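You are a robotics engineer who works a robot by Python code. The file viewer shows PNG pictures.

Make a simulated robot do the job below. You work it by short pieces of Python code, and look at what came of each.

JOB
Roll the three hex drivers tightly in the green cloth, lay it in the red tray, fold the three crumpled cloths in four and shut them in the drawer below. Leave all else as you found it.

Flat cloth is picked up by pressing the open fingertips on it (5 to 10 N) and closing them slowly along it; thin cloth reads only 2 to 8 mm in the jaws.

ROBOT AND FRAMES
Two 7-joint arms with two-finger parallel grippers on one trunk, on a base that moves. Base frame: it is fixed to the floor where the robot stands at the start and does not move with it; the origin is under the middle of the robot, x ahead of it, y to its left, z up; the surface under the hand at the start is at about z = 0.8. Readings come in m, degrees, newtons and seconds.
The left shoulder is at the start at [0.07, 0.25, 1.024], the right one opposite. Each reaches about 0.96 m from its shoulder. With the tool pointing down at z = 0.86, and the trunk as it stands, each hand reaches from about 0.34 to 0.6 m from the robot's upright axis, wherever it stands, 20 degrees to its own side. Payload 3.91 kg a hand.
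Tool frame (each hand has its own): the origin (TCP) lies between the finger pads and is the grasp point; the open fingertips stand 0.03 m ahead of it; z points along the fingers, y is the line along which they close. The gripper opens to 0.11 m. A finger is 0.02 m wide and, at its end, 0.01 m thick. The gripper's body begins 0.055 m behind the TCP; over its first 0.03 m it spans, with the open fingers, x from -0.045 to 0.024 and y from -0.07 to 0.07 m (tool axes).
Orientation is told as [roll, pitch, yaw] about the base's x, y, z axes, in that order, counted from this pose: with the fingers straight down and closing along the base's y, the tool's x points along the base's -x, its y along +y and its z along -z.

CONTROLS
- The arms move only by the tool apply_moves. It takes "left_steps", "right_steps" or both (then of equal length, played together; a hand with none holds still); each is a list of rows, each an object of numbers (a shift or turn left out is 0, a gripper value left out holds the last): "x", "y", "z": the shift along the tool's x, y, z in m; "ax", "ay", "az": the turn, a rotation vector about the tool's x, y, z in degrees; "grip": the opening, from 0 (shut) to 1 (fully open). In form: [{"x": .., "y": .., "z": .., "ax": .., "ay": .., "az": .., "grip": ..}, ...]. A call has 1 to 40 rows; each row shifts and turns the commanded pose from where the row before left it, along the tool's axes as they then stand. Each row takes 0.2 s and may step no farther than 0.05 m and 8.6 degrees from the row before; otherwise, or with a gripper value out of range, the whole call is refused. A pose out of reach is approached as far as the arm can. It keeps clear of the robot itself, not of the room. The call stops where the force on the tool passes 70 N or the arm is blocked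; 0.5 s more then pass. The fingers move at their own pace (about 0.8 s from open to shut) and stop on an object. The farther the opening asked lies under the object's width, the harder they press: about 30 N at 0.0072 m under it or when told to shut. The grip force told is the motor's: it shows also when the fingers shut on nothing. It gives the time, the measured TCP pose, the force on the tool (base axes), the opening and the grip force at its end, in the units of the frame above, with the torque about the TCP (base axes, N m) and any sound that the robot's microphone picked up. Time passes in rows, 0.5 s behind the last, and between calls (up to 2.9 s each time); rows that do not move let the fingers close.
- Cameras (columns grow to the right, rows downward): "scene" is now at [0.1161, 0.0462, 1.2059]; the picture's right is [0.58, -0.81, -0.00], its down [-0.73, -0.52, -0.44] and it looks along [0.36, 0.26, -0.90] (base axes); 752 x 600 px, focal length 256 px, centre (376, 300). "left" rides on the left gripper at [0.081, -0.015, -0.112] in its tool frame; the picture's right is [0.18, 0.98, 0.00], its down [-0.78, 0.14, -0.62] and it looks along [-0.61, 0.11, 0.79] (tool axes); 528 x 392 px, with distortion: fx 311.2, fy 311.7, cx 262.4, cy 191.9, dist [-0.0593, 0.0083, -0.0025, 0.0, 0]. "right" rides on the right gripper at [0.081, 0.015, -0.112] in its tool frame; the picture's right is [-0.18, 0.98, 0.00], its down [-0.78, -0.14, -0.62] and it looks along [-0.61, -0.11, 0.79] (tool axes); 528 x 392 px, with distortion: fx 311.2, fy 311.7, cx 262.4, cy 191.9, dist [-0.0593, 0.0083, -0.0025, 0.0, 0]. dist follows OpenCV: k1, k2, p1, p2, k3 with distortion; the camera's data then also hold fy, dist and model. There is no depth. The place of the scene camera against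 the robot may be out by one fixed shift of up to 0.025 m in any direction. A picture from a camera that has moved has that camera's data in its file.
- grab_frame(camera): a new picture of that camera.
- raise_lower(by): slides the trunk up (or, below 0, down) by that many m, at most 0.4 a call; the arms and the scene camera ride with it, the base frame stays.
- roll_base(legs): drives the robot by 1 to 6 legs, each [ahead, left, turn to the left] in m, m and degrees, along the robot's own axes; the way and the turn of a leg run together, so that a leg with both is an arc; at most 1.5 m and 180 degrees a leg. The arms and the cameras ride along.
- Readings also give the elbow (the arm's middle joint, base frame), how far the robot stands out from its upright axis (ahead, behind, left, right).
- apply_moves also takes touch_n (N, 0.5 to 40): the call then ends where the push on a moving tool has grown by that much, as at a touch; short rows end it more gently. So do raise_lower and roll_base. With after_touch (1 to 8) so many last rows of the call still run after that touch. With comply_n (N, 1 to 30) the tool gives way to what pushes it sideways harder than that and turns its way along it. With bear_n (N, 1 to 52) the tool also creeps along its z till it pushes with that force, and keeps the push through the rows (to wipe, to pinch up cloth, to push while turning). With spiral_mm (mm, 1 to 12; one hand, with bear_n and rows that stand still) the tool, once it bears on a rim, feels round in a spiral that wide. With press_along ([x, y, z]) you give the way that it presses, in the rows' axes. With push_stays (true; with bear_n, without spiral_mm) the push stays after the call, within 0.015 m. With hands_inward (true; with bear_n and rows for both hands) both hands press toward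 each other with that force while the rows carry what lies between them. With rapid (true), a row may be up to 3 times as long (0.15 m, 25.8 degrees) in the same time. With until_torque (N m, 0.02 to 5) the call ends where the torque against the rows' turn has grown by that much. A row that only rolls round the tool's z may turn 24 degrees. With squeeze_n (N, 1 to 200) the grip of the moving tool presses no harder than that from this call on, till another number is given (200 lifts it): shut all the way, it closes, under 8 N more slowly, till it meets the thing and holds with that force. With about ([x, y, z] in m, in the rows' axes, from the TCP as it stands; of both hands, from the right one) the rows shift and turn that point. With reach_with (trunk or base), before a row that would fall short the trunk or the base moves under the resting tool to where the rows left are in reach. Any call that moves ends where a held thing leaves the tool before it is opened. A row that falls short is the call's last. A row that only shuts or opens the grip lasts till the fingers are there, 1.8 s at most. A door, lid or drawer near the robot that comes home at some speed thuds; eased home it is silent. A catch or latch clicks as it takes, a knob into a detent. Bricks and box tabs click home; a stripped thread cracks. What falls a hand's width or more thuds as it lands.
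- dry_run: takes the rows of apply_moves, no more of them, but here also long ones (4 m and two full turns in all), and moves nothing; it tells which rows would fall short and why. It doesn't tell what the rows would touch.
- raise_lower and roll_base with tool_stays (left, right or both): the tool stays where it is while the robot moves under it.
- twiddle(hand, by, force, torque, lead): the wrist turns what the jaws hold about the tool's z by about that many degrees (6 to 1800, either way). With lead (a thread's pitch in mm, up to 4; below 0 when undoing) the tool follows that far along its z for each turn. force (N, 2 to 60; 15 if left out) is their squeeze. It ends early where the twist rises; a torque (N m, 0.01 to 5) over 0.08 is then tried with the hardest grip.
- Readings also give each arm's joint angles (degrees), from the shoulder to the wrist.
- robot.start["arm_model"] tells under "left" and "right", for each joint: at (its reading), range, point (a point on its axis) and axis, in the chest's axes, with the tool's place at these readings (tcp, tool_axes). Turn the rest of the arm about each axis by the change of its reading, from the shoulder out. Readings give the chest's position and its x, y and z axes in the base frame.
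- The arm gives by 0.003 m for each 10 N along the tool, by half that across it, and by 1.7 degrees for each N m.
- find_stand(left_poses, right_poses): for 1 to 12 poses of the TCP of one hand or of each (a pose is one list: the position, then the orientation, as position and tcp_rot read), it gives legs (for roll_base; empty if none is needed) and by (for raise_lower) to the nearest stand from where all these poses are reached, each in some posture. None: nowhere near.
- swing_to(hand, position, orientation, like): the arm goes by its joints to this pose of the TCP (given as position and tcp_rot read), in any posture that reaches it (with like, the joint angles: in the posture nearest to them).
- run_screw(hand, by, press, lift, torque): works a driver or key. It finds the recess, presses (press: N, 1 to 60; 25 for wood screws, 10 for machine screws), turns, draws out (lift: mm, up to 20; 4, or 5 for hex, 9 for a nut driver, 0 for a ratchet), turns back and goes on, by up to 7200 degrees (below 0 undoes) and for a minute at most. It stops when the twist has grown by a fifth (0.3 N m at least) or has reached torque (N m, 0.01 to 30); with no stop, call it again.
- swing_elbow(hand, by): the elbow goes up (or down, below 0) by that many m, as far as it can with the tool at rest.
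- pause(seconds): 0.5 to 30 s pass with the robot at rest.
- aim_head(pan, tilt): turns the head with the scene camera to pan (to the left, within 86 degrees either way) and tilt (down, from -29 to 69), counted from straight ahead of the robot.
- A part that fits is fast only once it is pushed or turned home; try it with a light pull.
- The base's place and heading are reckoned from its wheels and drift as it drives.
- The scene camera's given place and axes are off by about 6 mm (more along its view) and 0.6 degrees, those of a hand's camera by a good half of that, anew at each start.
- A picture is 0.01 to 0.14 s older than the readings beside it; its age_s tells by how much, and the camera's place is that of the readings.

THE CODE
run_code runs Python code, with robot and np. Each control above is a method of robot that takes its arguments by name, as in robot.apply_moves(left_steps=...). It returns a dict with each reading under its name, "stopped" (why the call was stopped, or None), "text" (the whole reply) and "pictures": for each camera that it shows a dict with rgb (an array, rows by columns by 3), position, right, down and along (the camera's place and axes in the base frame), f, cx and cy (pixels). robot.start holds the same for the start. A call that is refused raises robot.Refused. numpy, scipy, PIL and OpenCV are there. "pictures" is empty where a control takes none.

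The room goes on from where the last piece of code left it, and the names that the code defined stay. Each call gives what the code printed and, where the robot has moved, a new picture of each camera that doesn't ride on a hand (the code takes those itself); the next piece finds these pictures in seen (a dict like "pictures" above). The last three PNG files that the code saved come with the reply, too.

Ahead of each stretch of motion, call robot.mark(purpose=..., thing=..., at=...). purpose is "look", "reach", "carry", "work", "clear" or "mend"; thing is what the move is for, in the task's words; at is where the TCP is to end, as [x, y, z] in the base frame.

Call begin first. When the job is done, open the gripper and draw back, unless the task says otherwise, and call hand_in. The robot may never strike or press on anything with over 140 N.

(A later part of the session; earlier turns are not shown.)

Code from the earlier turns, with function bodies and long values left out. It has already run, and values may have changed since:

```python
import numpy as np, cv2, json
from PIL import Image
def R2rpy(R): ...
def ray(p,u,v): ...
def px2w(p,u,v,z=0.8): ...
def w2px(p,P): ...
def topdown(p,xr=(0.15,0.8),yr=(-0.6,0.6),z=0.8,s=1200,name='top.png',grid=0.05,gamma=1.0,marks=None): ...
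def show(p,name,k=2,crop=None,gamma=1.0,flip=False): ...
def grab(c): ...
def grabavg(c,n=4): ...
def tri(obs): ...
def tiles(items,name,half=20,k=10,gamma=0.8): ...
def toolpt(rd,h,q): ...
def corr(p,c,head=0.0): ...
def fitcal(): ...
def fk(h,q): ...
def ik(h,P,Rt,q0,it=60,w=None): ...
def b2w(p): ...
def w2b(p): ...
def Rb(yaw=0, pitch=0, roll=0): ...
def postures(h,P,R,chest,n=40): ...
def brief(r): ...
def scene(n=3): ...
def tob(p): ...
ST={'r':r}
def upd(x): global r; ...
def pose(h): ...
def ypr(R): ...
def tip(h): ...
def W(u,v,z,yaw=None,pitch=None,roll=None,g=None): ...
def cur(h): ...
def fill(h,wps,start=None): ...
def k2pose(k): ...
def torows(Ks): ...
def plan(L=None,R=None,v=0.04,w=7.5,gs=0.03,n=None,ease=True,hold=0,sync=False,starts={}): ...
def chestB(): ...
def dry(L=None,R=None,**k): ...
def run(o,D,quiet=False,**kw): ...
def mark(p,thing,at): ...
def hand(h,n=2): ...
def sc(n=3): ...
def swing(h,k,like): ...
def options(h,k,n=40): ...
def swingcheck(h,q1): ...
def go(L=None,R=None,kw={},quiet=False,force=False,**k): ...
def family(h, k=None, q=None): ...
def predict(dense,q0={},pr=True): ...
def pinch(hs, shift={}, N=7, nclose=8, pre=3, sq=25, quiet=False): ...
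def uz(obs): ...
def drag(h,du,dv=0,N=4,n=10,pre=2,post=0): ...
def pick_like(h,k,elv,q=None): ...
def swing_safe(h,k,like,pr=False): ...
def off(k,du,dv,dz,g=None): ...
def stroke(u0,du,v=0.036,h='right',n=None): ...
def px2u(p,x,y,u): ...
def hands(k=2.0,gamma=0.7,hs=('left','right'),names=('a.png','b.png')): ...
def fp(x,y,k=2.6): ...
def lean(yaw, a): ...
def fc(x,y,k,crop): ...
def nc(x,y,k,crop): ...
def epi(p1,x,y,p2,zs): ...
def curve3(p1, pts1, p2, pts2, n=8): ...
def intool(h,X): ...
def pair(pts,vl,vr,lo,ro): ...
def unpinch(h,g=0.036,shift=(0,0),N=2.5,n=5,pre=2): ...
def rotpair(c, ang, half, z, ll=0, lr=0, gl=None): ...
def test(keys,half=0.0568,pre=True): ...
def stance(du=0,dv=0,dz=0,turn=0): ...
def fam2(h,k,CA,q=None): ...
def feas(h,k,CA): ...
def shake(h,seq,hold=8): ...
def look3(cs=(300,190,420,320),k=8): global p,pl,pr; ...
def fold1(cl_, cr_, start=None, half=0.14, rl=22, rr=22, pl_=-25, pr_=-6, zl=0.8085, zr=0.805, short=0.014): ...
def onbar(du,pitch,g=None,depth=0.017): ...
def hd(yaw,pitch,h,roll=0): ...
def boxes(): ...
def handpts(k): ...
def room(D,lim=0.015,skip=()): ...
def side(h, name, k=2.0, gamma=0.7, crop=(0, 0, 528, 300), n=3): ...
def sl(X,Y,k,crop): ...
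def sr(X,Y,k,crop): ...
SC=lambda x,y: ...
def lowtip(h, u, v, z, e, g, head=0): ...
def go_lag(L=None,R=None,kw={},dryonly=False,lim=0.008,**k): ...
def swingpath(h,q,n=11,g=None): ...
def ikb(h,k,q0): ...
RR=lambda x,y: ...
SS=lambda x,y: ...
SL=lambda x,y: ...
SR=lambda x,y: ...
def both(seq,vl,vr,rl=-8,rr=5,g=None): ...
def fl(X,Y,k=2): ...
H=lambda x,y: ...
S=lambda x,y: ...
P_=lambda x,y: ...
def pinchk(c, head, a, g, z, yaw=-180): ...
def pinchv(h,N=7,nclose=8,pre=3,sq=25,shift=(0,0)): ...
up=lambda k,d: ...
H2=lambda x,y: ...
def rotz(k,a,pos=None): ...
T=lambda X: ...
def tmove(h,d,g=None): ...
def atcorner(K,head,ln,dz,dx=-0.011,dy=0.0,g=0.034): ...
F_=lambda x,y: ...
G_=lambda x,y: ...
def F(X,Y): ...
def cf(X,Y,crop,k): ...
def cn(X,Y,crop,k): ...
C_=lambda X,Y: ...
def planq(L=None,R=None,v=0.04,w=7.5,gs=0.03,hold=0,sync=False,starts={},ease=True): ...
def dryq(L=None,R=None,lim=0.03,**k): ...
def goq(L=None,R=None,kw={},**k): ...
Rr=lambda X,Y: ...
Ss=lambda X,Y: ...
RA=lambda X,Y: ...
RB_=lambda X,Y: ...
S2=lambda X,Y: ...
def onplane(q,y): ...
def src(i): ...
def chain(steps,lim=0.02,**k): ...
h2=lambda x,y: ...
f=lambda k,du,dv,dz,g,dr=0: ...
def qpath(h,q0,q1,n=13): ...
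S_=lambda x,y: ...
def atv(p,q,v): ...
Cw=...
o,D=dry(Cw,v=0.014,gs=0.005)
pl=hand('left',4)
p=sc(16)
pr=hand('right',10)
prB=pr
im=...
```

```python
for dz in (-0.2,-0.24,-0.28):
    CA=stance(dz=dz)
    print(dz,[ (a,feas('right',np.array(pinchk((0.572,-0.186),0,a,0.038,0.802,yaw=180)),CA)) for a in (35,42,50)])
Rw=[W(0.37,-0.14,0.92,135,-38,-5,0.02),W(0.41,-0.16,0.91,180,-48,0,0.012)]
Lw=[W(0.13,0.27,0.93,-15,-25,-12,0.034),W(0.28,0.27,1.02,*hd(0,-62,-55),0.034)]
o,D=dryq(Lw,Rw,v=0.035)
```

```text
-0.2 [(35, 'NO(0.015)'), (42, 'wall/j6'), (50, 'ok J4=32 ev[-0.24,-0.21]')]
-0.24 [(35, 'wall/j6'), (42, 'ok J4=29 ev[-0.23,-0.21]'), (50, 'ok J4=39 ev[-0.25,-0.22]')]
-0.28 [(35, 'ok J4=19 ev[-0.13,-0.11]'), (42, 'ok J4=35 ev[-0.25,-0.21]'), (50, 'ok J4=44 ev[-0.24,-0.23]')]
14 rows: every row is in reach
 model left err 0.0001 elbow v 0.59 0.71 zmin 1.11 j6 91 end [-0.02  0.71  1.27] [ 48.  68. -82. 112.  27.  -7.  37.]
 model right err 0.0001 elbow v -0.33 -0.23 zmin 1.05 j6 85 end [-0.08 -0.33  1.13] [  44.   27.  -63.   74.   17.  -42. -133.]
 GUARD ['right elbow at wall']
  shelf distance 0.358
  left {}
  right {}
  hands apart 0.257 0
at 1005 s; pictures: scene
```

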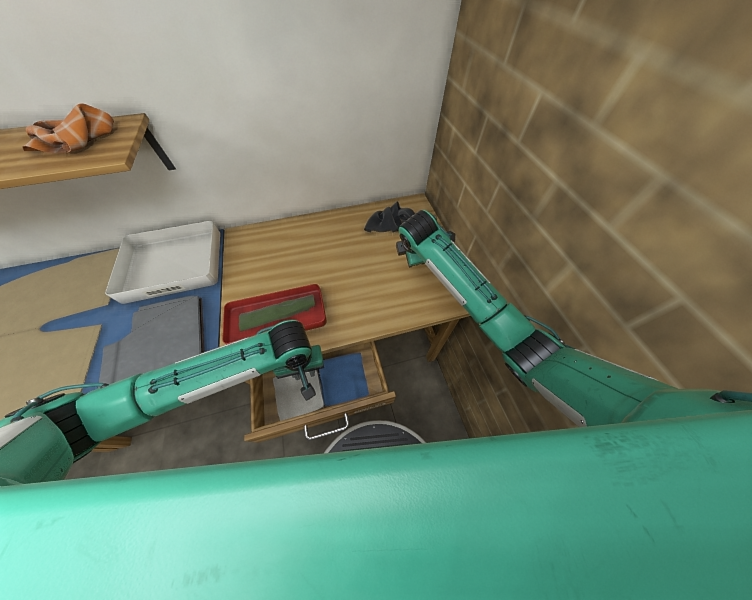

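```python
def sim(h,q,Ks,dzs):
    C,A=chestB(); out=[]
    for k,dz in zip(Ks,dzs):
        P,R=k2pose(np.array(k,float)); Cc=C+[0,0,dz]; q,e=ik(h,A.T@(P-Cc),A.T@R,q); out.append((q.copy(),Cc+A@fk(h,q)[2][3],e))
    return out
k1=np.array(W(0.44,-0.165,0.905,180,-50,0,0.034)); k2=np.array(pinchk((0.572,-0.186),0,45,0.038,0.802,yaw=180))
for elv in (-0.14,-0.18,-0.22):
    q1,e1=pick_like('right',k1,elv,[44,27,-63,74,17,-42,-133]); print(elv,q1.round(),e1.round(2))
    Ks,els=qpath('right',ST['r']['right_joint angles'],q1); print('  swing: zmin',Ks[:,2].min().round(3),'elv',els[:,1].min().round(3),'vmin',Ks[:,1].min().round(3))
    s=sim('right',q1,[k1]*14+[k1+(k2-k1)*t for t in np.linspace(0,1,10)],list(np.linspace(0,-0.27,14))+[-0.27]*10)
    for a in s[6::6]+s[-1:]: print('   ',a[0].round(),a[1].round(2),round(a[2],4))
o,D=planq(Lw,v=0.035); ql=predict(D)['left']
s=sim('left',ql,[D['left'][-1]]*14,np.linspace(0,-0.27,14)); print(s[-1][0].round(),s[-1][1].round(2))
```

```text
-0.14 [  30.    8.  -22.   67.   10.  -43. -170.] [-0.1  -0.2   1.05]
  swing: zmin 0.905 elv -0.234 vmin -0.165
    [  34.   10.  -21.   81.   12.  -60. -170.] [-0.08 -0.22  0.94] 0.0
    [  42.   10.  -20.   88.   15.  -75. -169.] [-0.04 -0.23  0.85] 0.0
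    [  49.    8.  -22.   71.   17.  -68. -171.] [-0.   -0.22  0.87] 0.0
    [  65.    7.  -40.   37.   32.  -49. -171.] [ 0.05 -0.22  0.96] 0.0
-0.18 [  30.    8.  -22.   67.   10.  -43. -170.] [-0.1  -0.2   1.05]
  swing: zmin 0.905 elv -0.234 vmin -0.165
    [  34.   10.  -21.   81.   12.  -60. -170.] [-0.08 -0.22  0.94] 0.0
    [  42.   10.  -20.   88.   15.  -75. -169.] [-0.04 -0.23  0.85] 0.0
    [  49.    8.  -22.   71.   17.  -68. -171.] [-0.   -0.22  0.87] 0.0
    [  65.    7.  -40.   37.   32.  -49. -171.] [ 0.05 -0.22  0.96] 0.0
-0.22 [  32.   11.  -29.   67.   12.  -42. -164.] [-0.09 -0.22  1.06]
  swing: zmin 0.905 elv -0.234 vmin -0.165
    [  36.   14.  -27.   81.   15.  -59. -164.] [-0.08 -0.25  0.95] 0.0
    [  44.   15.  -26.   88.   18.  -74. -164.] [-0.04 -0.26  0.87] 0.0
    [  50.   11.  -26.   71.   20.  -67. -168.] [-0.   -0.24  0.88] 0.0
    [  65.    7.  -40.   37.   32.  -49. -171.] [ 0.05 -0.22  0.96] 0.0
 model left err 0.0001 elbow v 0.59 0.71 zmin 1.11 j6 91 end [-0.02  0.71  1.27] [ 48.  68. -82. 112.  27.  -7.  37.]
  shelf distance 0.358
[ 101.   77. -100.  127.   83.  -27.   10.] [-0.04  0.74  1.13]
at 1005 s; pictures: none, as the robot has not moved
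```

```python
Rw=[W(0.38,-0.15,0.925,45,-36,-5,0.025),W(0.44,-0.18,0.915,0,-46,0,0.025)]
Lw=[W(0.13,0.27,0.93,-15,-25,-12,0.034),W(0.33,0.24,1.0,*hd(0,-62,-45),0.034)]
o,D=dryq(Lw,Rw,v=0.035); qq=predict(D,pr=False)
k1=D['right'][-1]; k2=np.array(pinchk((0.572,-0.186),0,43,0.038,0.802,yaw=0))
s=sim('right',qq['right'],[k1]*14+[k1+(k2-k1)*t for t in np.linspace(0,1,10)],list(np.linspace(0,-0.28,14))+[-0.28]*10)
for a in s[4::3]+s[-1:]: print('   ',a[0].round(),a[1].round(2),round(a[2],4))
room({'right':np.array([k2])},0.05)
s=sim('left',qq['left'],[D['left'][-1]]*14,np.linspace(0,-0.28,14)); print(s[-1][0].round(),s[-1][1].round(2))
```

```text
15 rows: every row is in reach
 model left err 0.0 elbow v 0.59 0.69 zmin 1.11 j6 91 end [-0.    0.67  1.21] [ 39.  58. -70. 107.  14. -18.  49.]
 model right err 0.0001 elbow v -0.23 -0.13 zmin 1.04 j6 85 end [-0.09 -0.13  1.05] [ 30.  -3.  -2.  67.   5. -51. -10.]
  shelf distance 0.356
  left {}
  right {}
  hands apart 0.257 0
    [ 32.  -3.  -2.  77.   4. -63.  -8.] [-0.07 -0.13  0.97] 0.0
    [ 35.  -4.  -2.  82.   4. -71.  -7.] [-0.05 -0.13  0.92] 0.0
    [ 39.  -4.  -2.  85.   4. -79.  -7.] [-0.03 -0.14  0.87] 0.0
    [ 45.  -4.  -2.  87.   3. -86.  -6.] [-0.   -0.14  0.84] 0.0
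    [ 47.  -4.  -2.  79.   3. -81.  -6.] [ 0.   -0.14  0.85] 0.0
    [ 51.  -4.  -2.  64.   3. -72.  -6.] [ 0.02 -0.14  0.87] 0.0
    [ 58.  -5.  -1.  45.   4. -60.  -7.] [ 0.05 -0.15  0.91] 0.0
    [ 62.  -5.  -1.  36.   4. -55.  -7.] [ 0.06 -0.15  0.94] 0.0001
  right {'cam/bench': (0.0276, 0), 'fingers/bench': (0.001, 0)}
[ 77.  68. -75. 123.  58. -38.  34.] [0.02 0.7  1.07]
at 1005 s; pictures: scene
```

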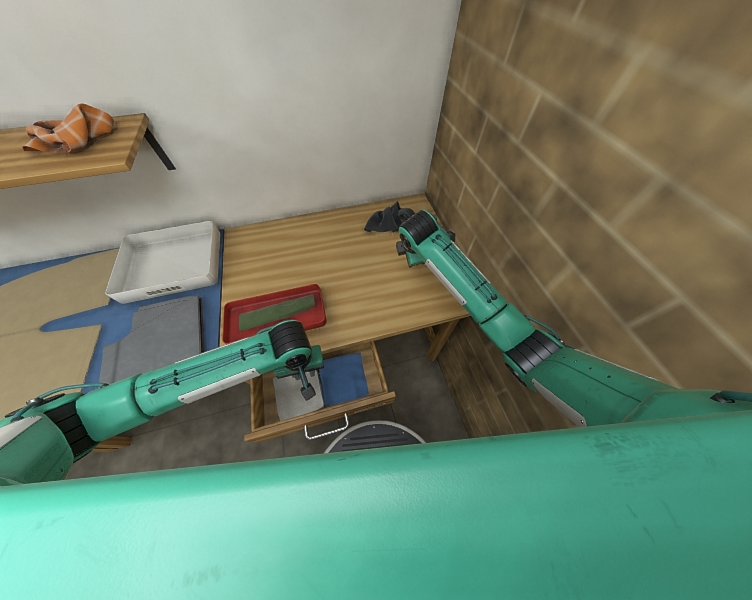

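```python
Rw=[W(0.40,-0.15,0.925,45,-36,-5,0.025),W(0.475,-0.18,0.905,0,-45,0,0.025)]
mark('reach','black cloth',[0.56,-0.186,0.83])
goq(Lw,Rw,v=0.035)
x=upd(robot.raise_lower(by=-0.27,tool_stays='both')); brief(x)
pr=hand('right',8); p=sc(8)
show(pr,'b.png',k=3,gamma=0.6,flip=True,crop=(100,0,430,260))
```

```text
t=1009.0 stop=None base=[-0.2985, 0.1901, -18.6] chest z=1.3851
 left: P[0.3112 0.26   1.0137] tip[0.33   0.2413 0.9998] rpy[  0.  -62.3 -44.9] F[ 0.1 -0.4  0. ] op=0.0321 gf=0.1 el[-0.01  0.67  1.21] q[ 38  58 -70 108  12 -18  50]
 right: P[ 0.4537 -0.1822  0.9272] tip[ 0.4751 -0.1824  0.9061] rpy[ -0.2 -45.3  -0.1] F[ 0.7 -1.2 -0.4] op=0.0264 gf=0.0 el[-0.05 -0.14  1.07] q[ 35  -3  -1  56   5 -47 -10]
  | left joints allow a turn about the tool's z of: [310.0, -220.0]
  | right joints allow a turn about the tool's z of: [70.0, -280.0]
  | stops so far: 1
t=1013.5 stop=None base=[-0.2985, 0.1901, -18.6] chest z=1.1163
 left: P[0.3105 0.26   1.0146] tip[0.3293 0.2413 1.0006] rpy[  0.4 -62.1 -45.3] F[-0.1 -0.3  0.1] op=0.0321 gf=0.0 el[0.02 0.71 1.08] q[ 76  68 -75 124  56 -38  35]
 right: P[ 0.4533 -0.1821  0.9275] tip[ 0.4746 -0.1823  0.9064] rpy[ -0.3 -45.3   0. ] F[ 0.9 -1.4 -0.4] op=0.0264 gf=0.1 el[ 0.01 -0.14  0.86] q[ 47  -4  -1  79   3 -81  -6]
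  | stops so far: 1
at 1014 s; pictures: scene, b.png
```

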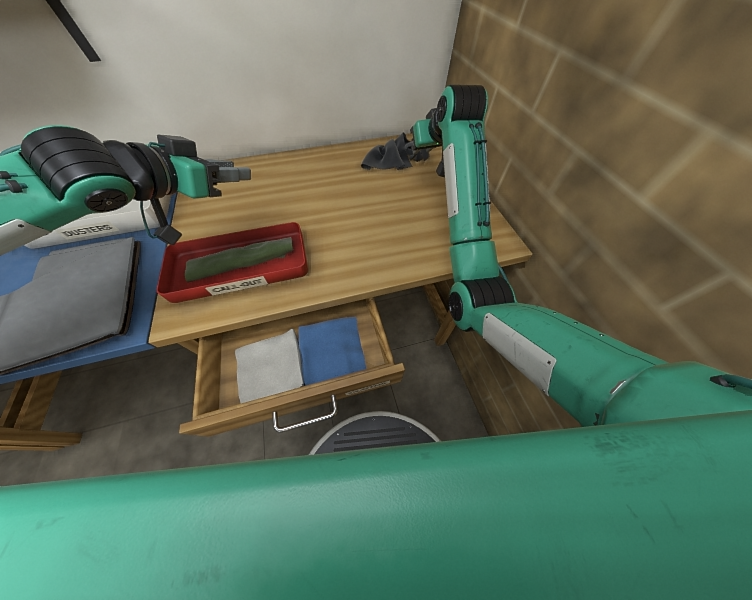

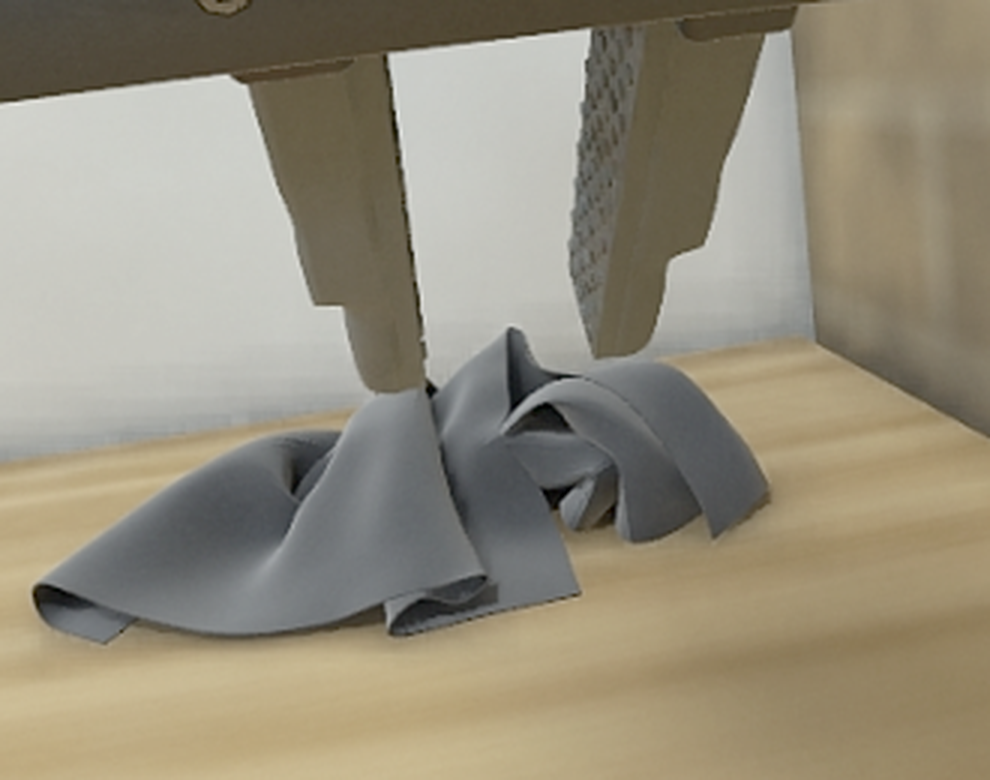

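```python
B7=lambda X,Y: cf(X,Y,(0,0,160,180),7); N3=lambda X,Y: cf(X,Y,(100,0,430,260),3)
for nm,a,b in [('A',(392,1047),(580,594)),('pleat top',(382,862),(487,579)),('pleat low',(252,692),(388,620)),('C',(163,230),(104,644)),('loop',(218,90),(36,592)),('peak',(1075,895),(512,327)),('knot',(722,876),(502,432))]:
    X,e=tri([(prB,*B7(*a)),(pr,*N3(*b))]); print(nm,X.round(4),e)
print('A on bench',px2w(pr,*N3(580,594),0.802).round(4),px2w(pr,*N3(552,510),0.802).round(4),'D',px2w(pr,*N3(712,538),0.803).round(4),'lobe',px2w(pr,*N3(630,541),0.802).round(4),px2w(pr,*N3(572,528),0.802).round(4))
```

```text
A [ 0.5574 -0.2017  0.8055] [array([ 0.1, -0.7]), array([0.8, 0.3])]
pleat top [ 0.5621 -0.1766  0.8124] [array([-0. , -0.7]), array([0.8, 0.2])]
pleat low [ 0.5399 -0.1494  0.8182] [array([-0.1, -0.5]), array([ 0.6, -0. ])]
C [ 0.5855 -0.0622  0.7997] [array([-0.1, -0.2]), array([ 0.2, -0.1])]
loop [ 0.604  -0.0373  0.8104] [array([-0.4, -0.4]), array([ 0.8, -0.4])]
peak [ 0.6759 -0.2049  0.8532] [array([-0.1, -0.9]), array([0.8, 0.1])]
knot [ 0.6084 -0.1897  0.8368] [array([-0.1, -1.1]), array([1. , 0.2])]
A on bench [ 0.5626 -0.2032  0.802 ] [ 0.618  -0.2052  0.802 ] D [ 0.5778 -0.2484  0.803 ] lobe [ 0.5872 -0.2247  0.802 ] [ 0.6026 -0.2091  0.802 ]
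at 1014 s; pictures: none, as the robot has not moved
```

```python
Rw=[pinchk((0.555,-0.194),0,43,0.009,0.845,yaw=0),pinchk((0.573,-0.194),0,42,0.009,0.818,yaw=0),pinchk((0.574,-0.194),0,42,0.009,0.807,yaw=0),pinchk((0.574,-0.181),0,42,0.036,0.806,yaw=0)]
o,D=dryq(R=Rw,v=0.014,gs=0.008)
goq(R=Rw[:3],v=0.016,gs=0.008)
pr=hand('right',4); show(pr,'a.png',k=3,gamma=0.6,flip=True,crop=(100,40,430,260))
goq(R=Rw[3:],v=0.014,gs=0.008,hold=1)
pr=hand('right',4); show(pr,'b.png',k=3,gamma=0.6,flip=True,crop=(100,40,430,260))
```

```text
16 rows: every row is in reach
 model right err 0.0002 elbow v -0.15 -0.14 zmin 0.86 j6 81 end [ 0.07 -0.15  0.96] [ 63.  -5.  -1.  33.   3. -54.  -7.]
  right {'fingers/bench': (0.005, 16)}
t=1016.3 stop=None base=[-0.2985, 0.1901, -18.6] chest z=1.1164
 left: P[0.3106 0.26   1.0139] tip[0.3294 0.2412 0.9999] rpy[  0.3 -62.2 -45.3] F[ 0.4 -0.4  0. ] op=0.0321 gf=0.1 el[0.02 0.71 1.08] q[ 76  68 -75 124  55 -38  35]
 right: P[ 0.5622 -0.1935  0.835 ] tip[ 0.5823 -0.1936  0.8127] rpy[ -0.  -42.   -0.3] F[ 0.8 -1.5 -0.3] op=0.009 gf=0.2 el[ 0.06 -0.15  0.95] q[ 63  -4  -1  34   4 -55  -8]
  | right joints allow a turn about the tool's z of: [200.0, -180.0]
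  | stops so far: 1
t=1017.5 stop=None base=[-0.2985, 0.1901, -18.6] chest z=1.1164
 left: P[0.3107 0.26   1.0139] tip[0.3295 0.2412 0.9999] rpy[  0.3 -62.2 -45.3] F[-0.2 -0.2 -0.1] op=0.0321 gf=0.1 el[0.02 0.71 1.08] q[ 76  68 -75 124  55 -38  35]
 right: P[ 0.5611 -0.1808  0.835 ] tip[ 0.5812 -0.1807  0.8127] rpy[  0.3 -41.9  -0.1] F[ 0.6 -1.  -0.6] op=0.036 gf=0.1 el[ 0.06 -0.15  0.95] q[ 63  -5  -1  35   4 -56  -7]
  | right joints allow a turn about the tool's z of: [200.0, -180.0]
  | stops so far: 1
at 1018 s; pictures: scene, a.png, b.png
```

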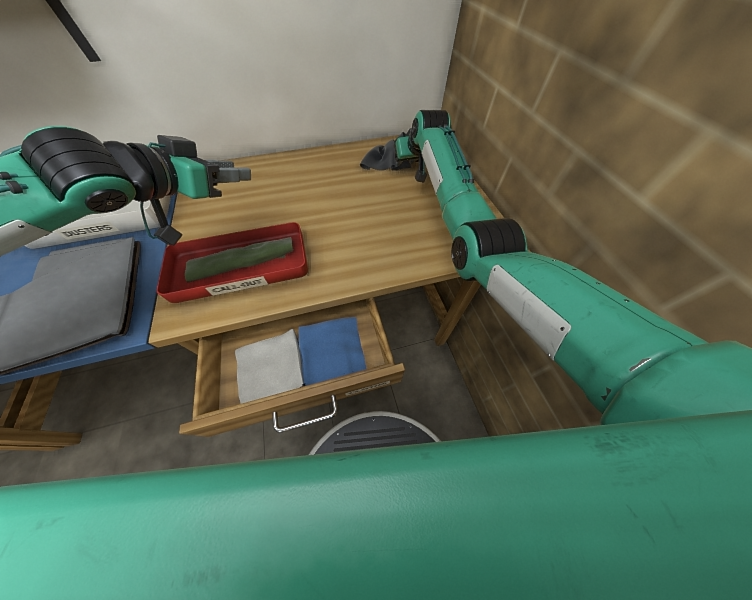

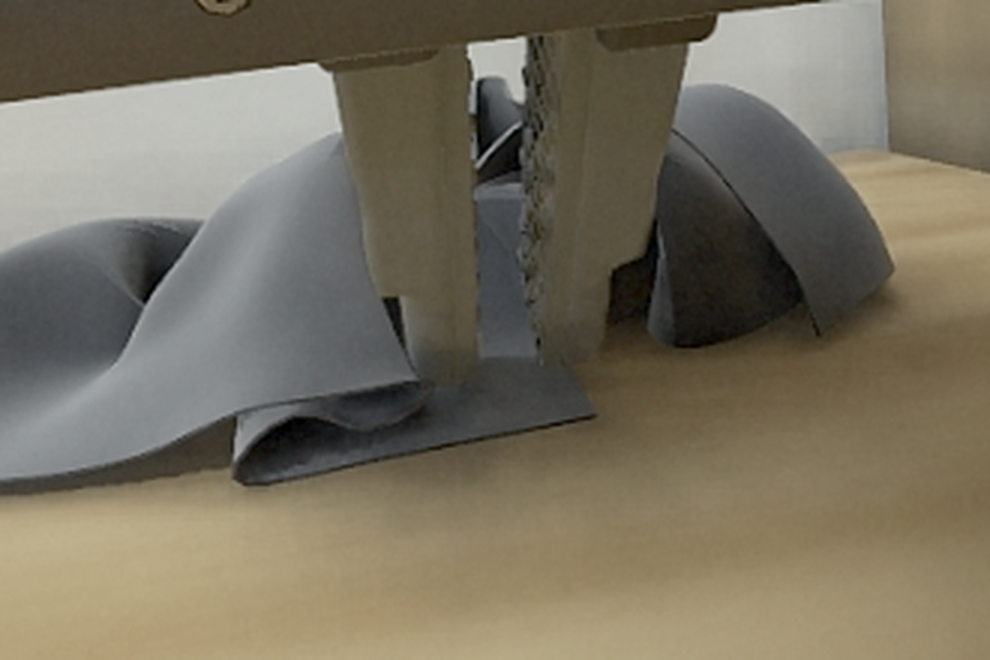

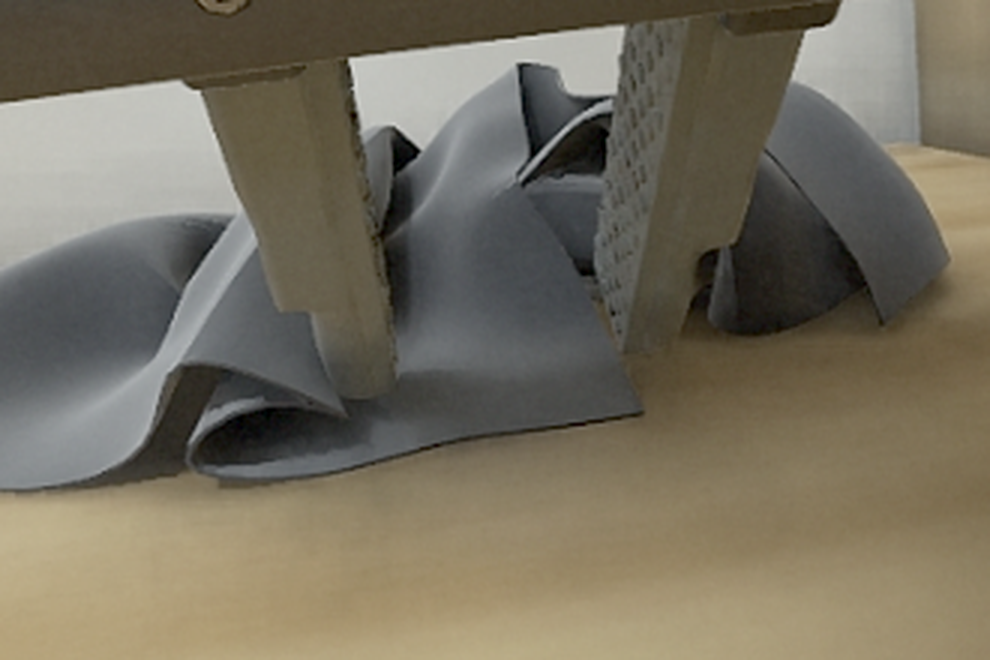

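```python
mark('reach','black cloth',[0.561,-0.179,0.83])
goq(R=[pinchk((0.574,-0.1785),0,42,0.032,0.8055,yaw=0)],gs=0.008,ease=False)
pinchv('right',N=6,nclose=8,pre=3,sq=25)
pr=hand('right',4); show(pr,'b.png',k=3,gamma=0.6,flip=True,crop=(100,40,430,260))
```

```text
t=1019.1 stop=None base=[-0.2985, 0.1901, -18.6] chest z=1.1164
 left: P[0.3106 0.26   1.0139] tip[0.3294 0.2412 0.9999] rpy[  0.4 -62.2 -45.3] F[-0.1 -0.1 -0.1] op=0.0321 gf=0.0 el[0.02 0.71 1.08] q[ 76  68 -75 124  55 -38  35]
 right: P[ 0.5612 -0.1781  0.8348] tip[ 0.5812 -0.1779  0.8124] rpy[  0.3 -41.8   0. ] F[ 0.9 -1.1 -0.5] op=0.0318 gf=0.0 el[ 0.06 -0.14  0.95] q[ 62  -5  -1  35   3 -56  -7]
  | right joints allow a turn about the tool's z of: [200.0, -180.0]
  | stops so far: 1
t=1022.0 stop=None base=[-0.2985, 0.1901, -18.6] chest z=1.1164
 left: P[0.3103 0.26   1.0141] tip[0.3291 0.2413 1.0001] rpy[  0.4 -62.2 -45.3] F[-0.2 -0.3  0.1] op=0.0321 gf=0.1 el[0.02 0.71 1.08] q[ 76  68 -75 124  55 -38  35]
 right: P[ 0.5606 -0.1781  0.8295] tip[ 0.5809 -0.178   0.8074] rpy[ -0.1 -42.6   0.2] F[ 1.4 -1.2  5.6] op=0.0018 gf=30.2 el[ 0.06 -0.14  0.95] q[ 62  -5  -1  35   3 -54  -7]
  | right joints allow a turn about the tool's z of: [200.0, -180.0]
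  | stops so far: 1
at 1022 s; pictures: scene, b.png
```

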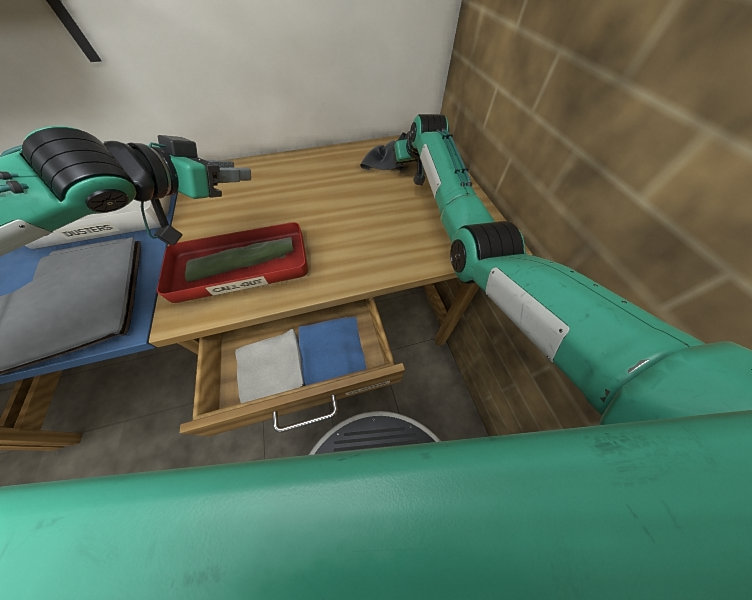

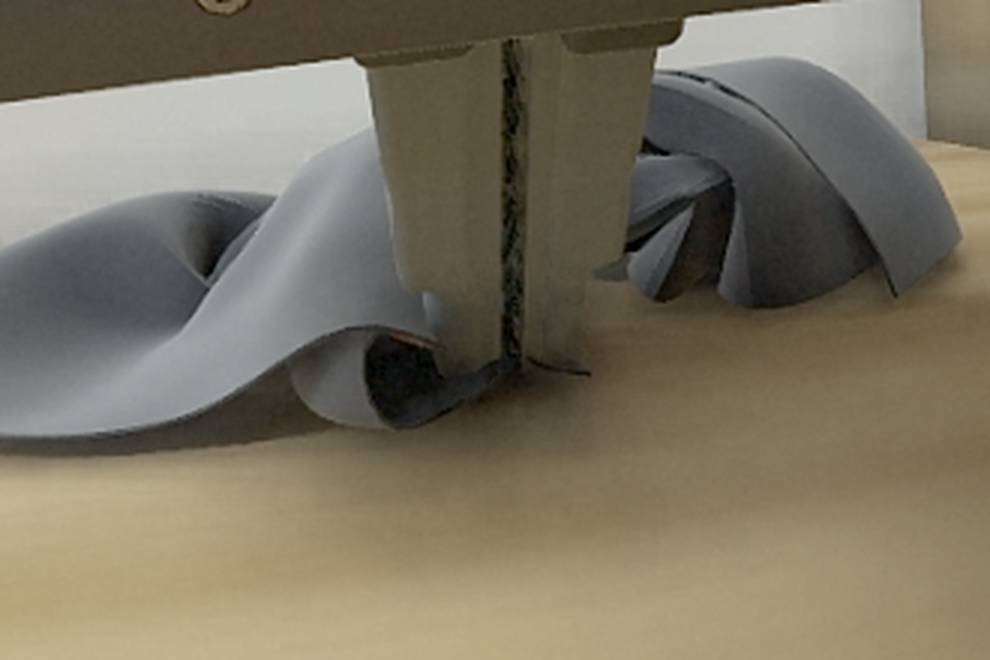

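```python
Rw=[W(0.575,-0.176,0.84,0,-43,0,0),W(0.52,-0.13,0.92,0,-48,0,0),W(0.44,-0.05,0.975,0,-55,0,0)]
o,D=dryq(R=Rw,v=0.02)
mark('carry','black cloth',[0.37,0.03,1.27])
goq(R=Rw,v=0.02,kw=dict(squeeze_n=200))
pr=hand('right',3); show(pr,'b.png',k=2,gamma=0.6,flip=True); pl=hand('left',3); show(pl,'a.png',k=2,gamma=0.7,flip=True)
```

```text
15 rows: every row is in reach
 model right err 0.0002 elbow v -0.14 -0.07 zmin 0.85 j6 82 end [-0.01 -0.07  0.85] [ 43. -14. -10.  92.  -7. -82.   2.]
  right {'cam/bench': (0.0273, 0), 'fingers/bench': (-0.0004, 0)}
t=1025.6 stop=None base=[-0.2985, 0.1901, -18.6] chest z=1.1159
 left: P[0.3107 0.2599 1.0139] tip[0.3295 0.2412 0.9999] rpy[  0.4 -62.2 -45.3] F[ 0.2 -0.3  0.1] op=0.0321 gf=0.1 el[0.02 0.71 1.08] q[ 76  68 -75 124  56 -38  35]
 right: P[ 0.4162 -0.0508  0.9904] tip[ 0.4406 -0.0508  0.9729] rpy[ -0.1 -54.3  -0. ] F[ 1.1 -1.3 -0.8] op=0.0018 gf=29.9 el[-0.01 -0.09  0.85] q[ 44 -11 -13  92  -5 -83   5]
  | right joints allow a turn about the tool's z of: [20.0, -280.0]
  | stops so far: 1
at 1026 s; pictures: scene, b.png, a.png
```

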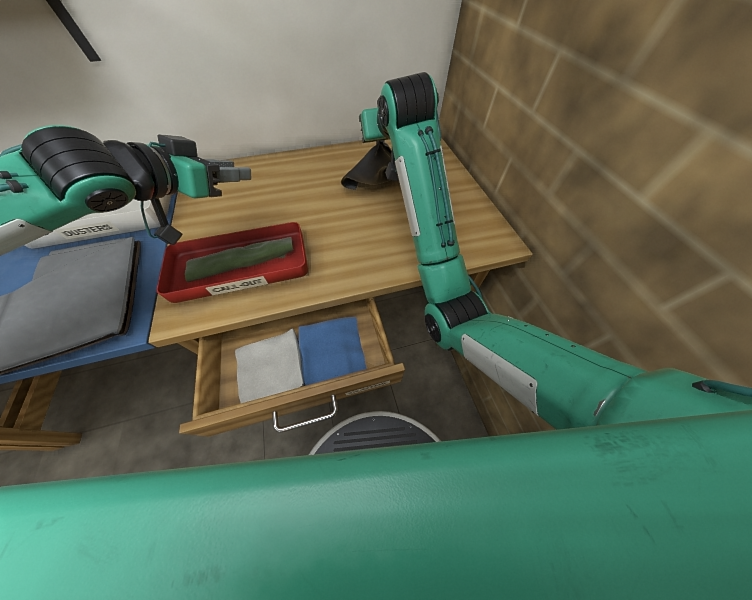

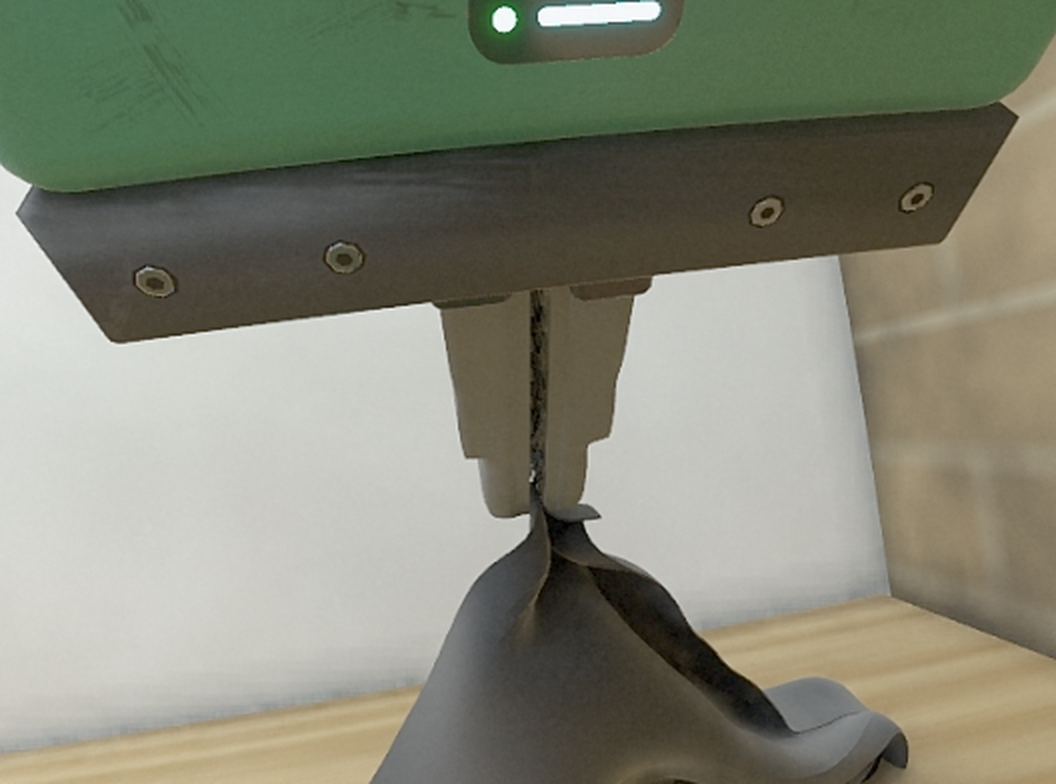

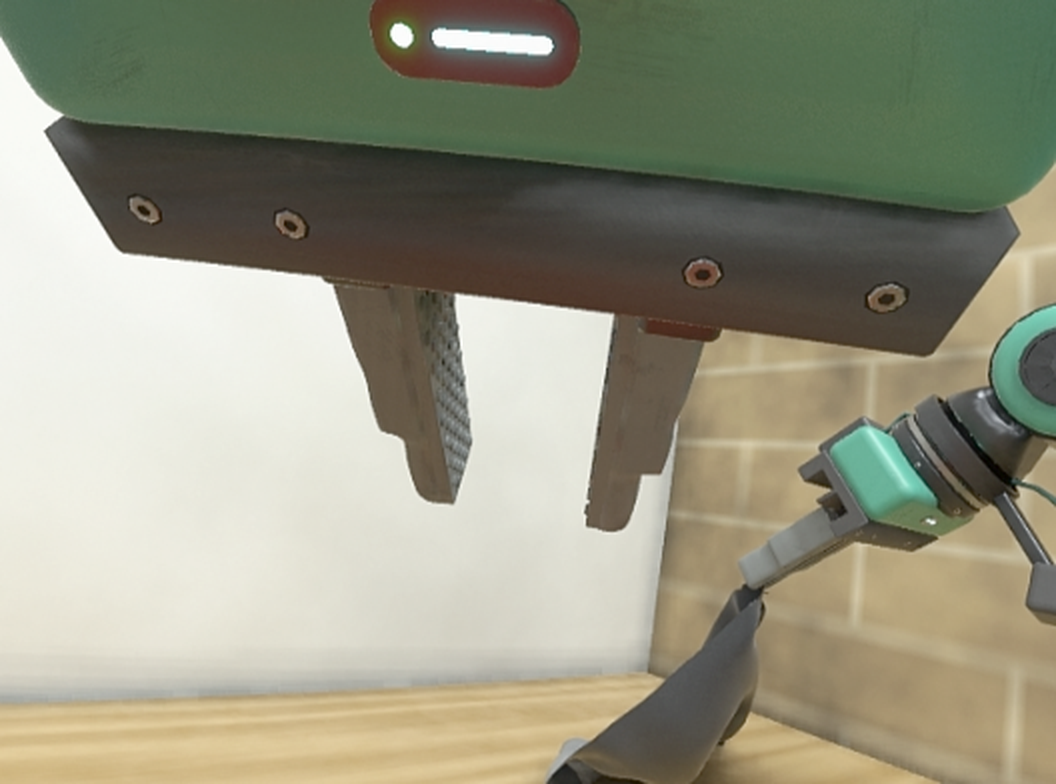

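```python
x=upd(robot.raise_lower(by=0.27,tool_stays='left')); brief(x)
pr=hand('right',2); show(pr,'b.png',k=2,gamma=0.6,flip=True); pl=hand('left',2); show(pl,'a.png',k=2,gamma=0.7,flip=True)
```

```text
t=1030.1 stop=None base=[-0.2985, 0.1901, -18.6] chest z=1.3862
 left: P[0.3104 0.2598 1.0129] tip[0.3292 0.2411 0.999 ] rpy[ -0.1 -62.3 -44.8] F[ 0.1 -0.4  0.2] op=0.0321 gf=0.1 el[-0.01  0.67  1.21] q[ 39  58 -71 108  11 -18  52]
 right: P[ 0.4168 -0.05    1.2591] tip[ 0.4412 -0.05    1.2416] rpy[ -0.1 -54.3  -0. ] F[ 0.9 -1.7 -0.9] op=0.0018 gf=30.2 el[-0.01 -0.09  1.12] q[ 44 -11 -13  92  -5 -83   6]
  | stops so far: 1
at 1031 s; pictures: scene, b.png, a.png
```

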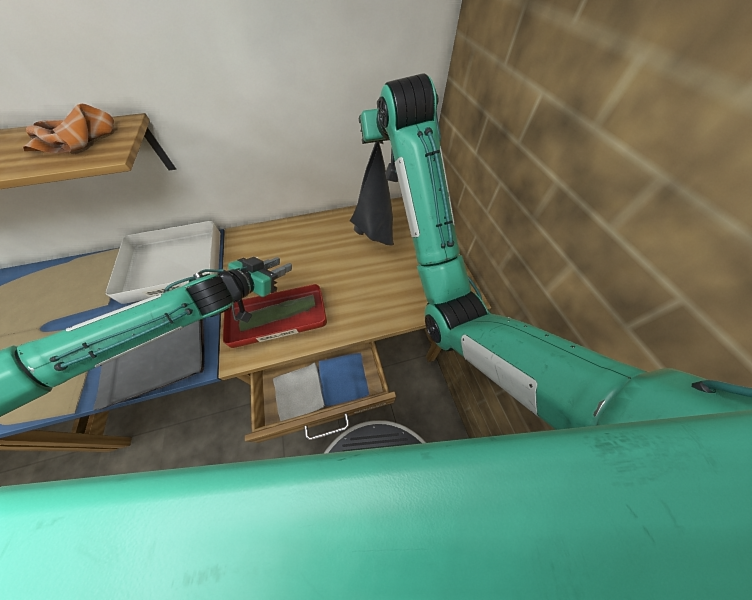

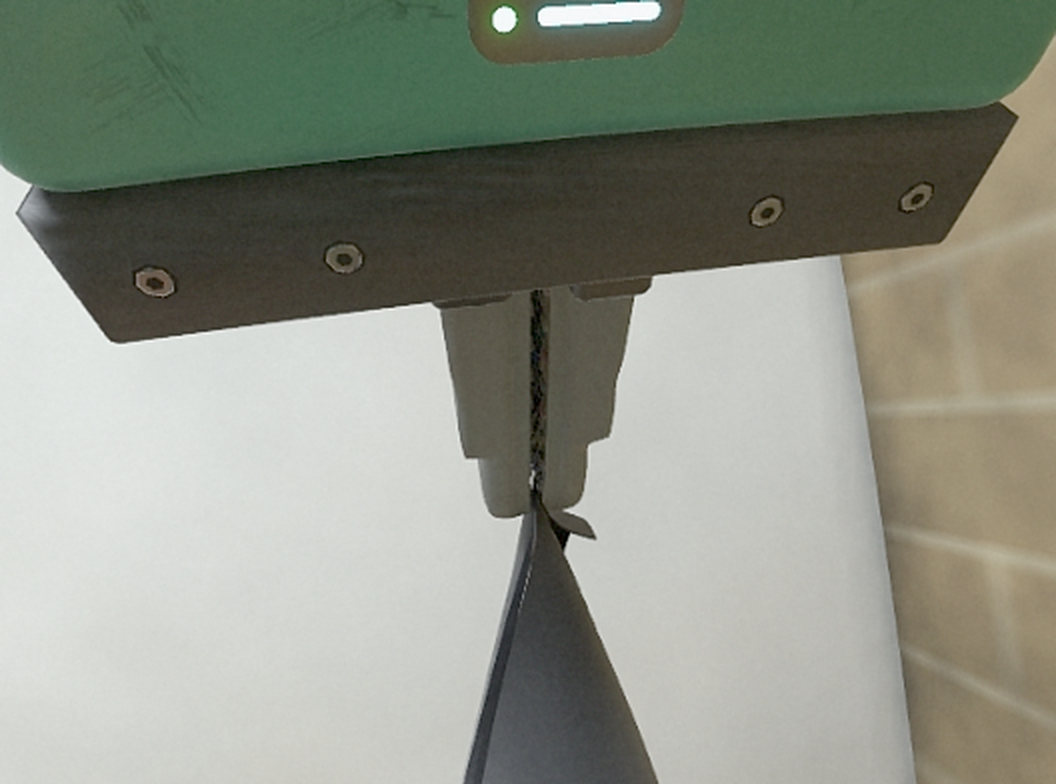

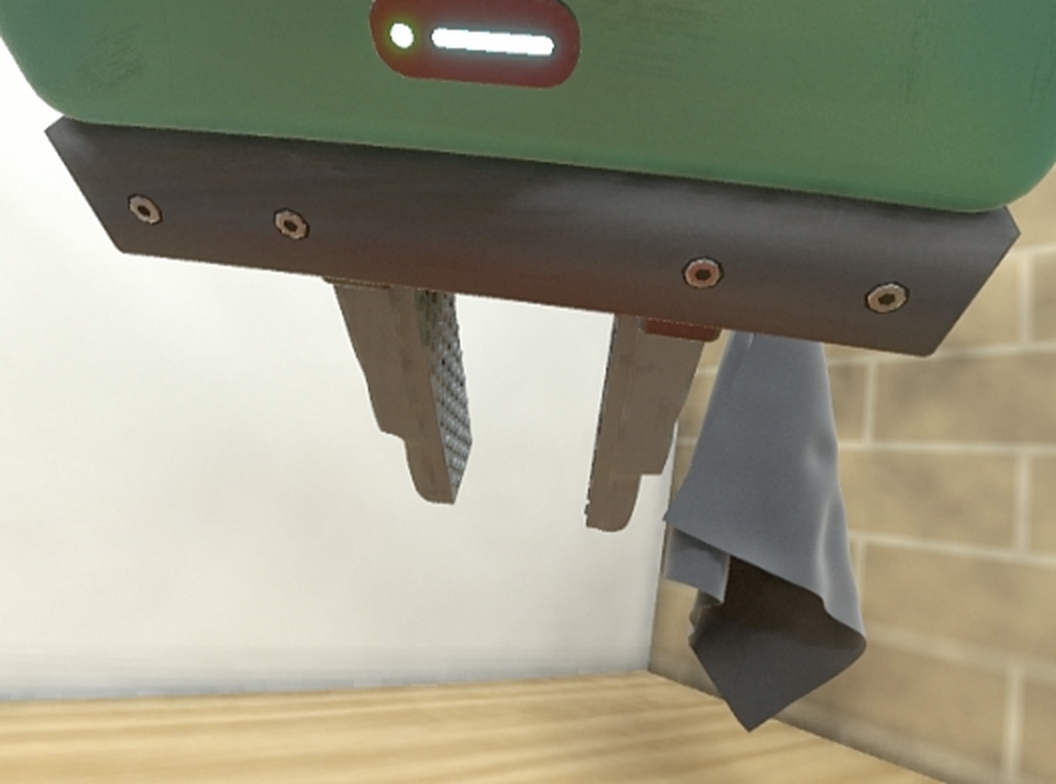

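```python
pl=hand('left',8); p=sc(10); pr=hand('right',4)
cL=(70,10,220,240); cS=(335,135,410,260)
show(pl,'a.png',k=5,gamma=0.6,flip=True,crop=cL); show(p,'c.png',k=9,gamma=0.5,crop=cS); show(pr,'b.png',k=5,gamma=0.5,flip=True,crop=(180,0,320,170))
```

```text
at 1032 s; pictures: a.png, c.png, b.png
```

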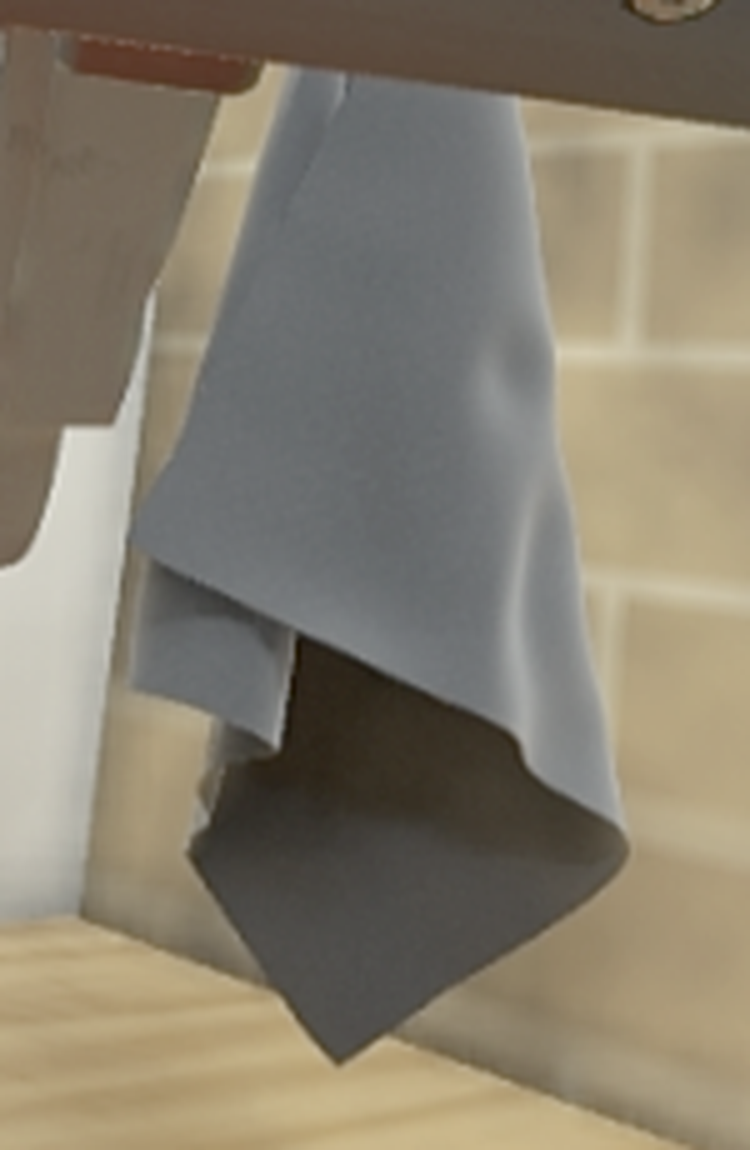

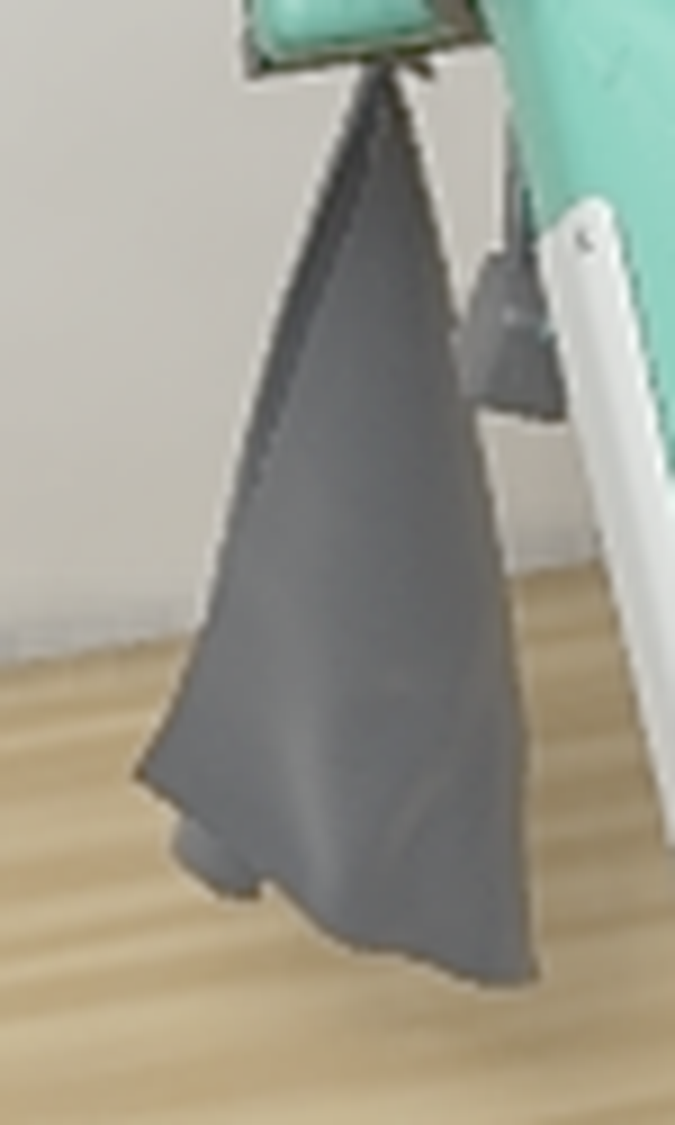

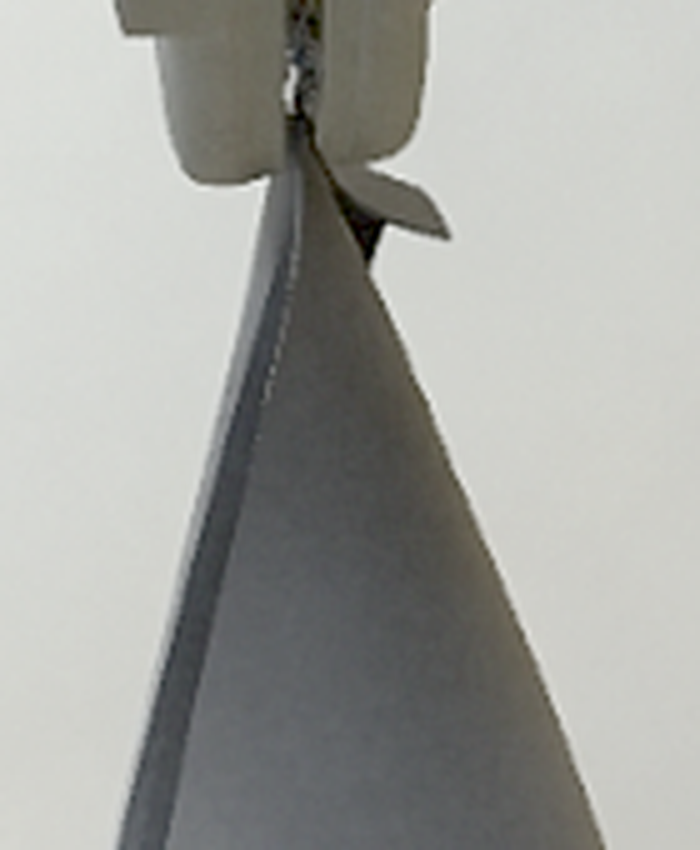

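```python
A5=lambda X,Y: cf(X,Y,cL,5); S9=lambda X,Y: cn(X,Y,cS,9)
K,e=tri([(pl,*A5(132,540)),(p,*S9(135,773))]); print(K.round(4),e,np.linalg.norm(K-cur('right')[:3]))
print(curve3(pl,[A5(*q) for q in [(132,540),(300,630),(420,690),(515,735),(530,770),(628,850)]],p,[S9(*q) for q in [(135,773),(200,820),(262,875),(340,943),(420,955),(480,985),(538,980)]],8).round(3))
print(curve3(pl,[A5(*q) for q in [(132,540),(175,455),(215,350),(283,230),(343,100)]],p,[S9(*q) for q in [(135,773),(175,705),(215,600),(250,500),(300,350),(375,130)]],6).round(3))
print('inner lobe',tri([(pl,*A5(278,750)),(p,*S9(240,895))]),tri([(pl,*A5(132,688)),(p,*S9(175,840))]))
```

```text
[0.4468 0.029  1.0011] [array([0.7, 0.8]), array([0.3, 0.3])] 0.25317704950379216
[[ 0.447  0.028  1.     0.07 ]
 [ 0.433  0.015  0.994  0.059]
 [ 0.418  0.003  0.987  0.086]
 [ 0.403 -0.008  0.981  0.119]
 [ 0.389 -0.018  0.975  0.086]
 [ 0.377 -0.035  0.969  0.03 ]
 [ 0.375 -0.061  0.955  0.019]
 [ 0.371 -0.095  0.942  0.021]]
[[ 0.447  0.029  1.001  0.896]
 [ 0.443  0.019  1.024  0.038]
 [ 0.445  0.005  1.049  0.061]
 [ 0.438 -0.001  1.074  0.021]
 [ 0.431 -0.007  1.098  0.001]
 [ 0.426 -0.015  1.125  0.029]]
inner lobe (array([ 0.4206913 , -0.0009086 ,  0.95816611]), [array([2. , 2.2]), array([0.6, 0.9])]) (array([0.45033004, 0.0167771 , 0.96489762]), [array([0.5, 0.6]), array([0.2, 0.3])])
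at 1032 s; pictures: none, as the robot has not moved
```

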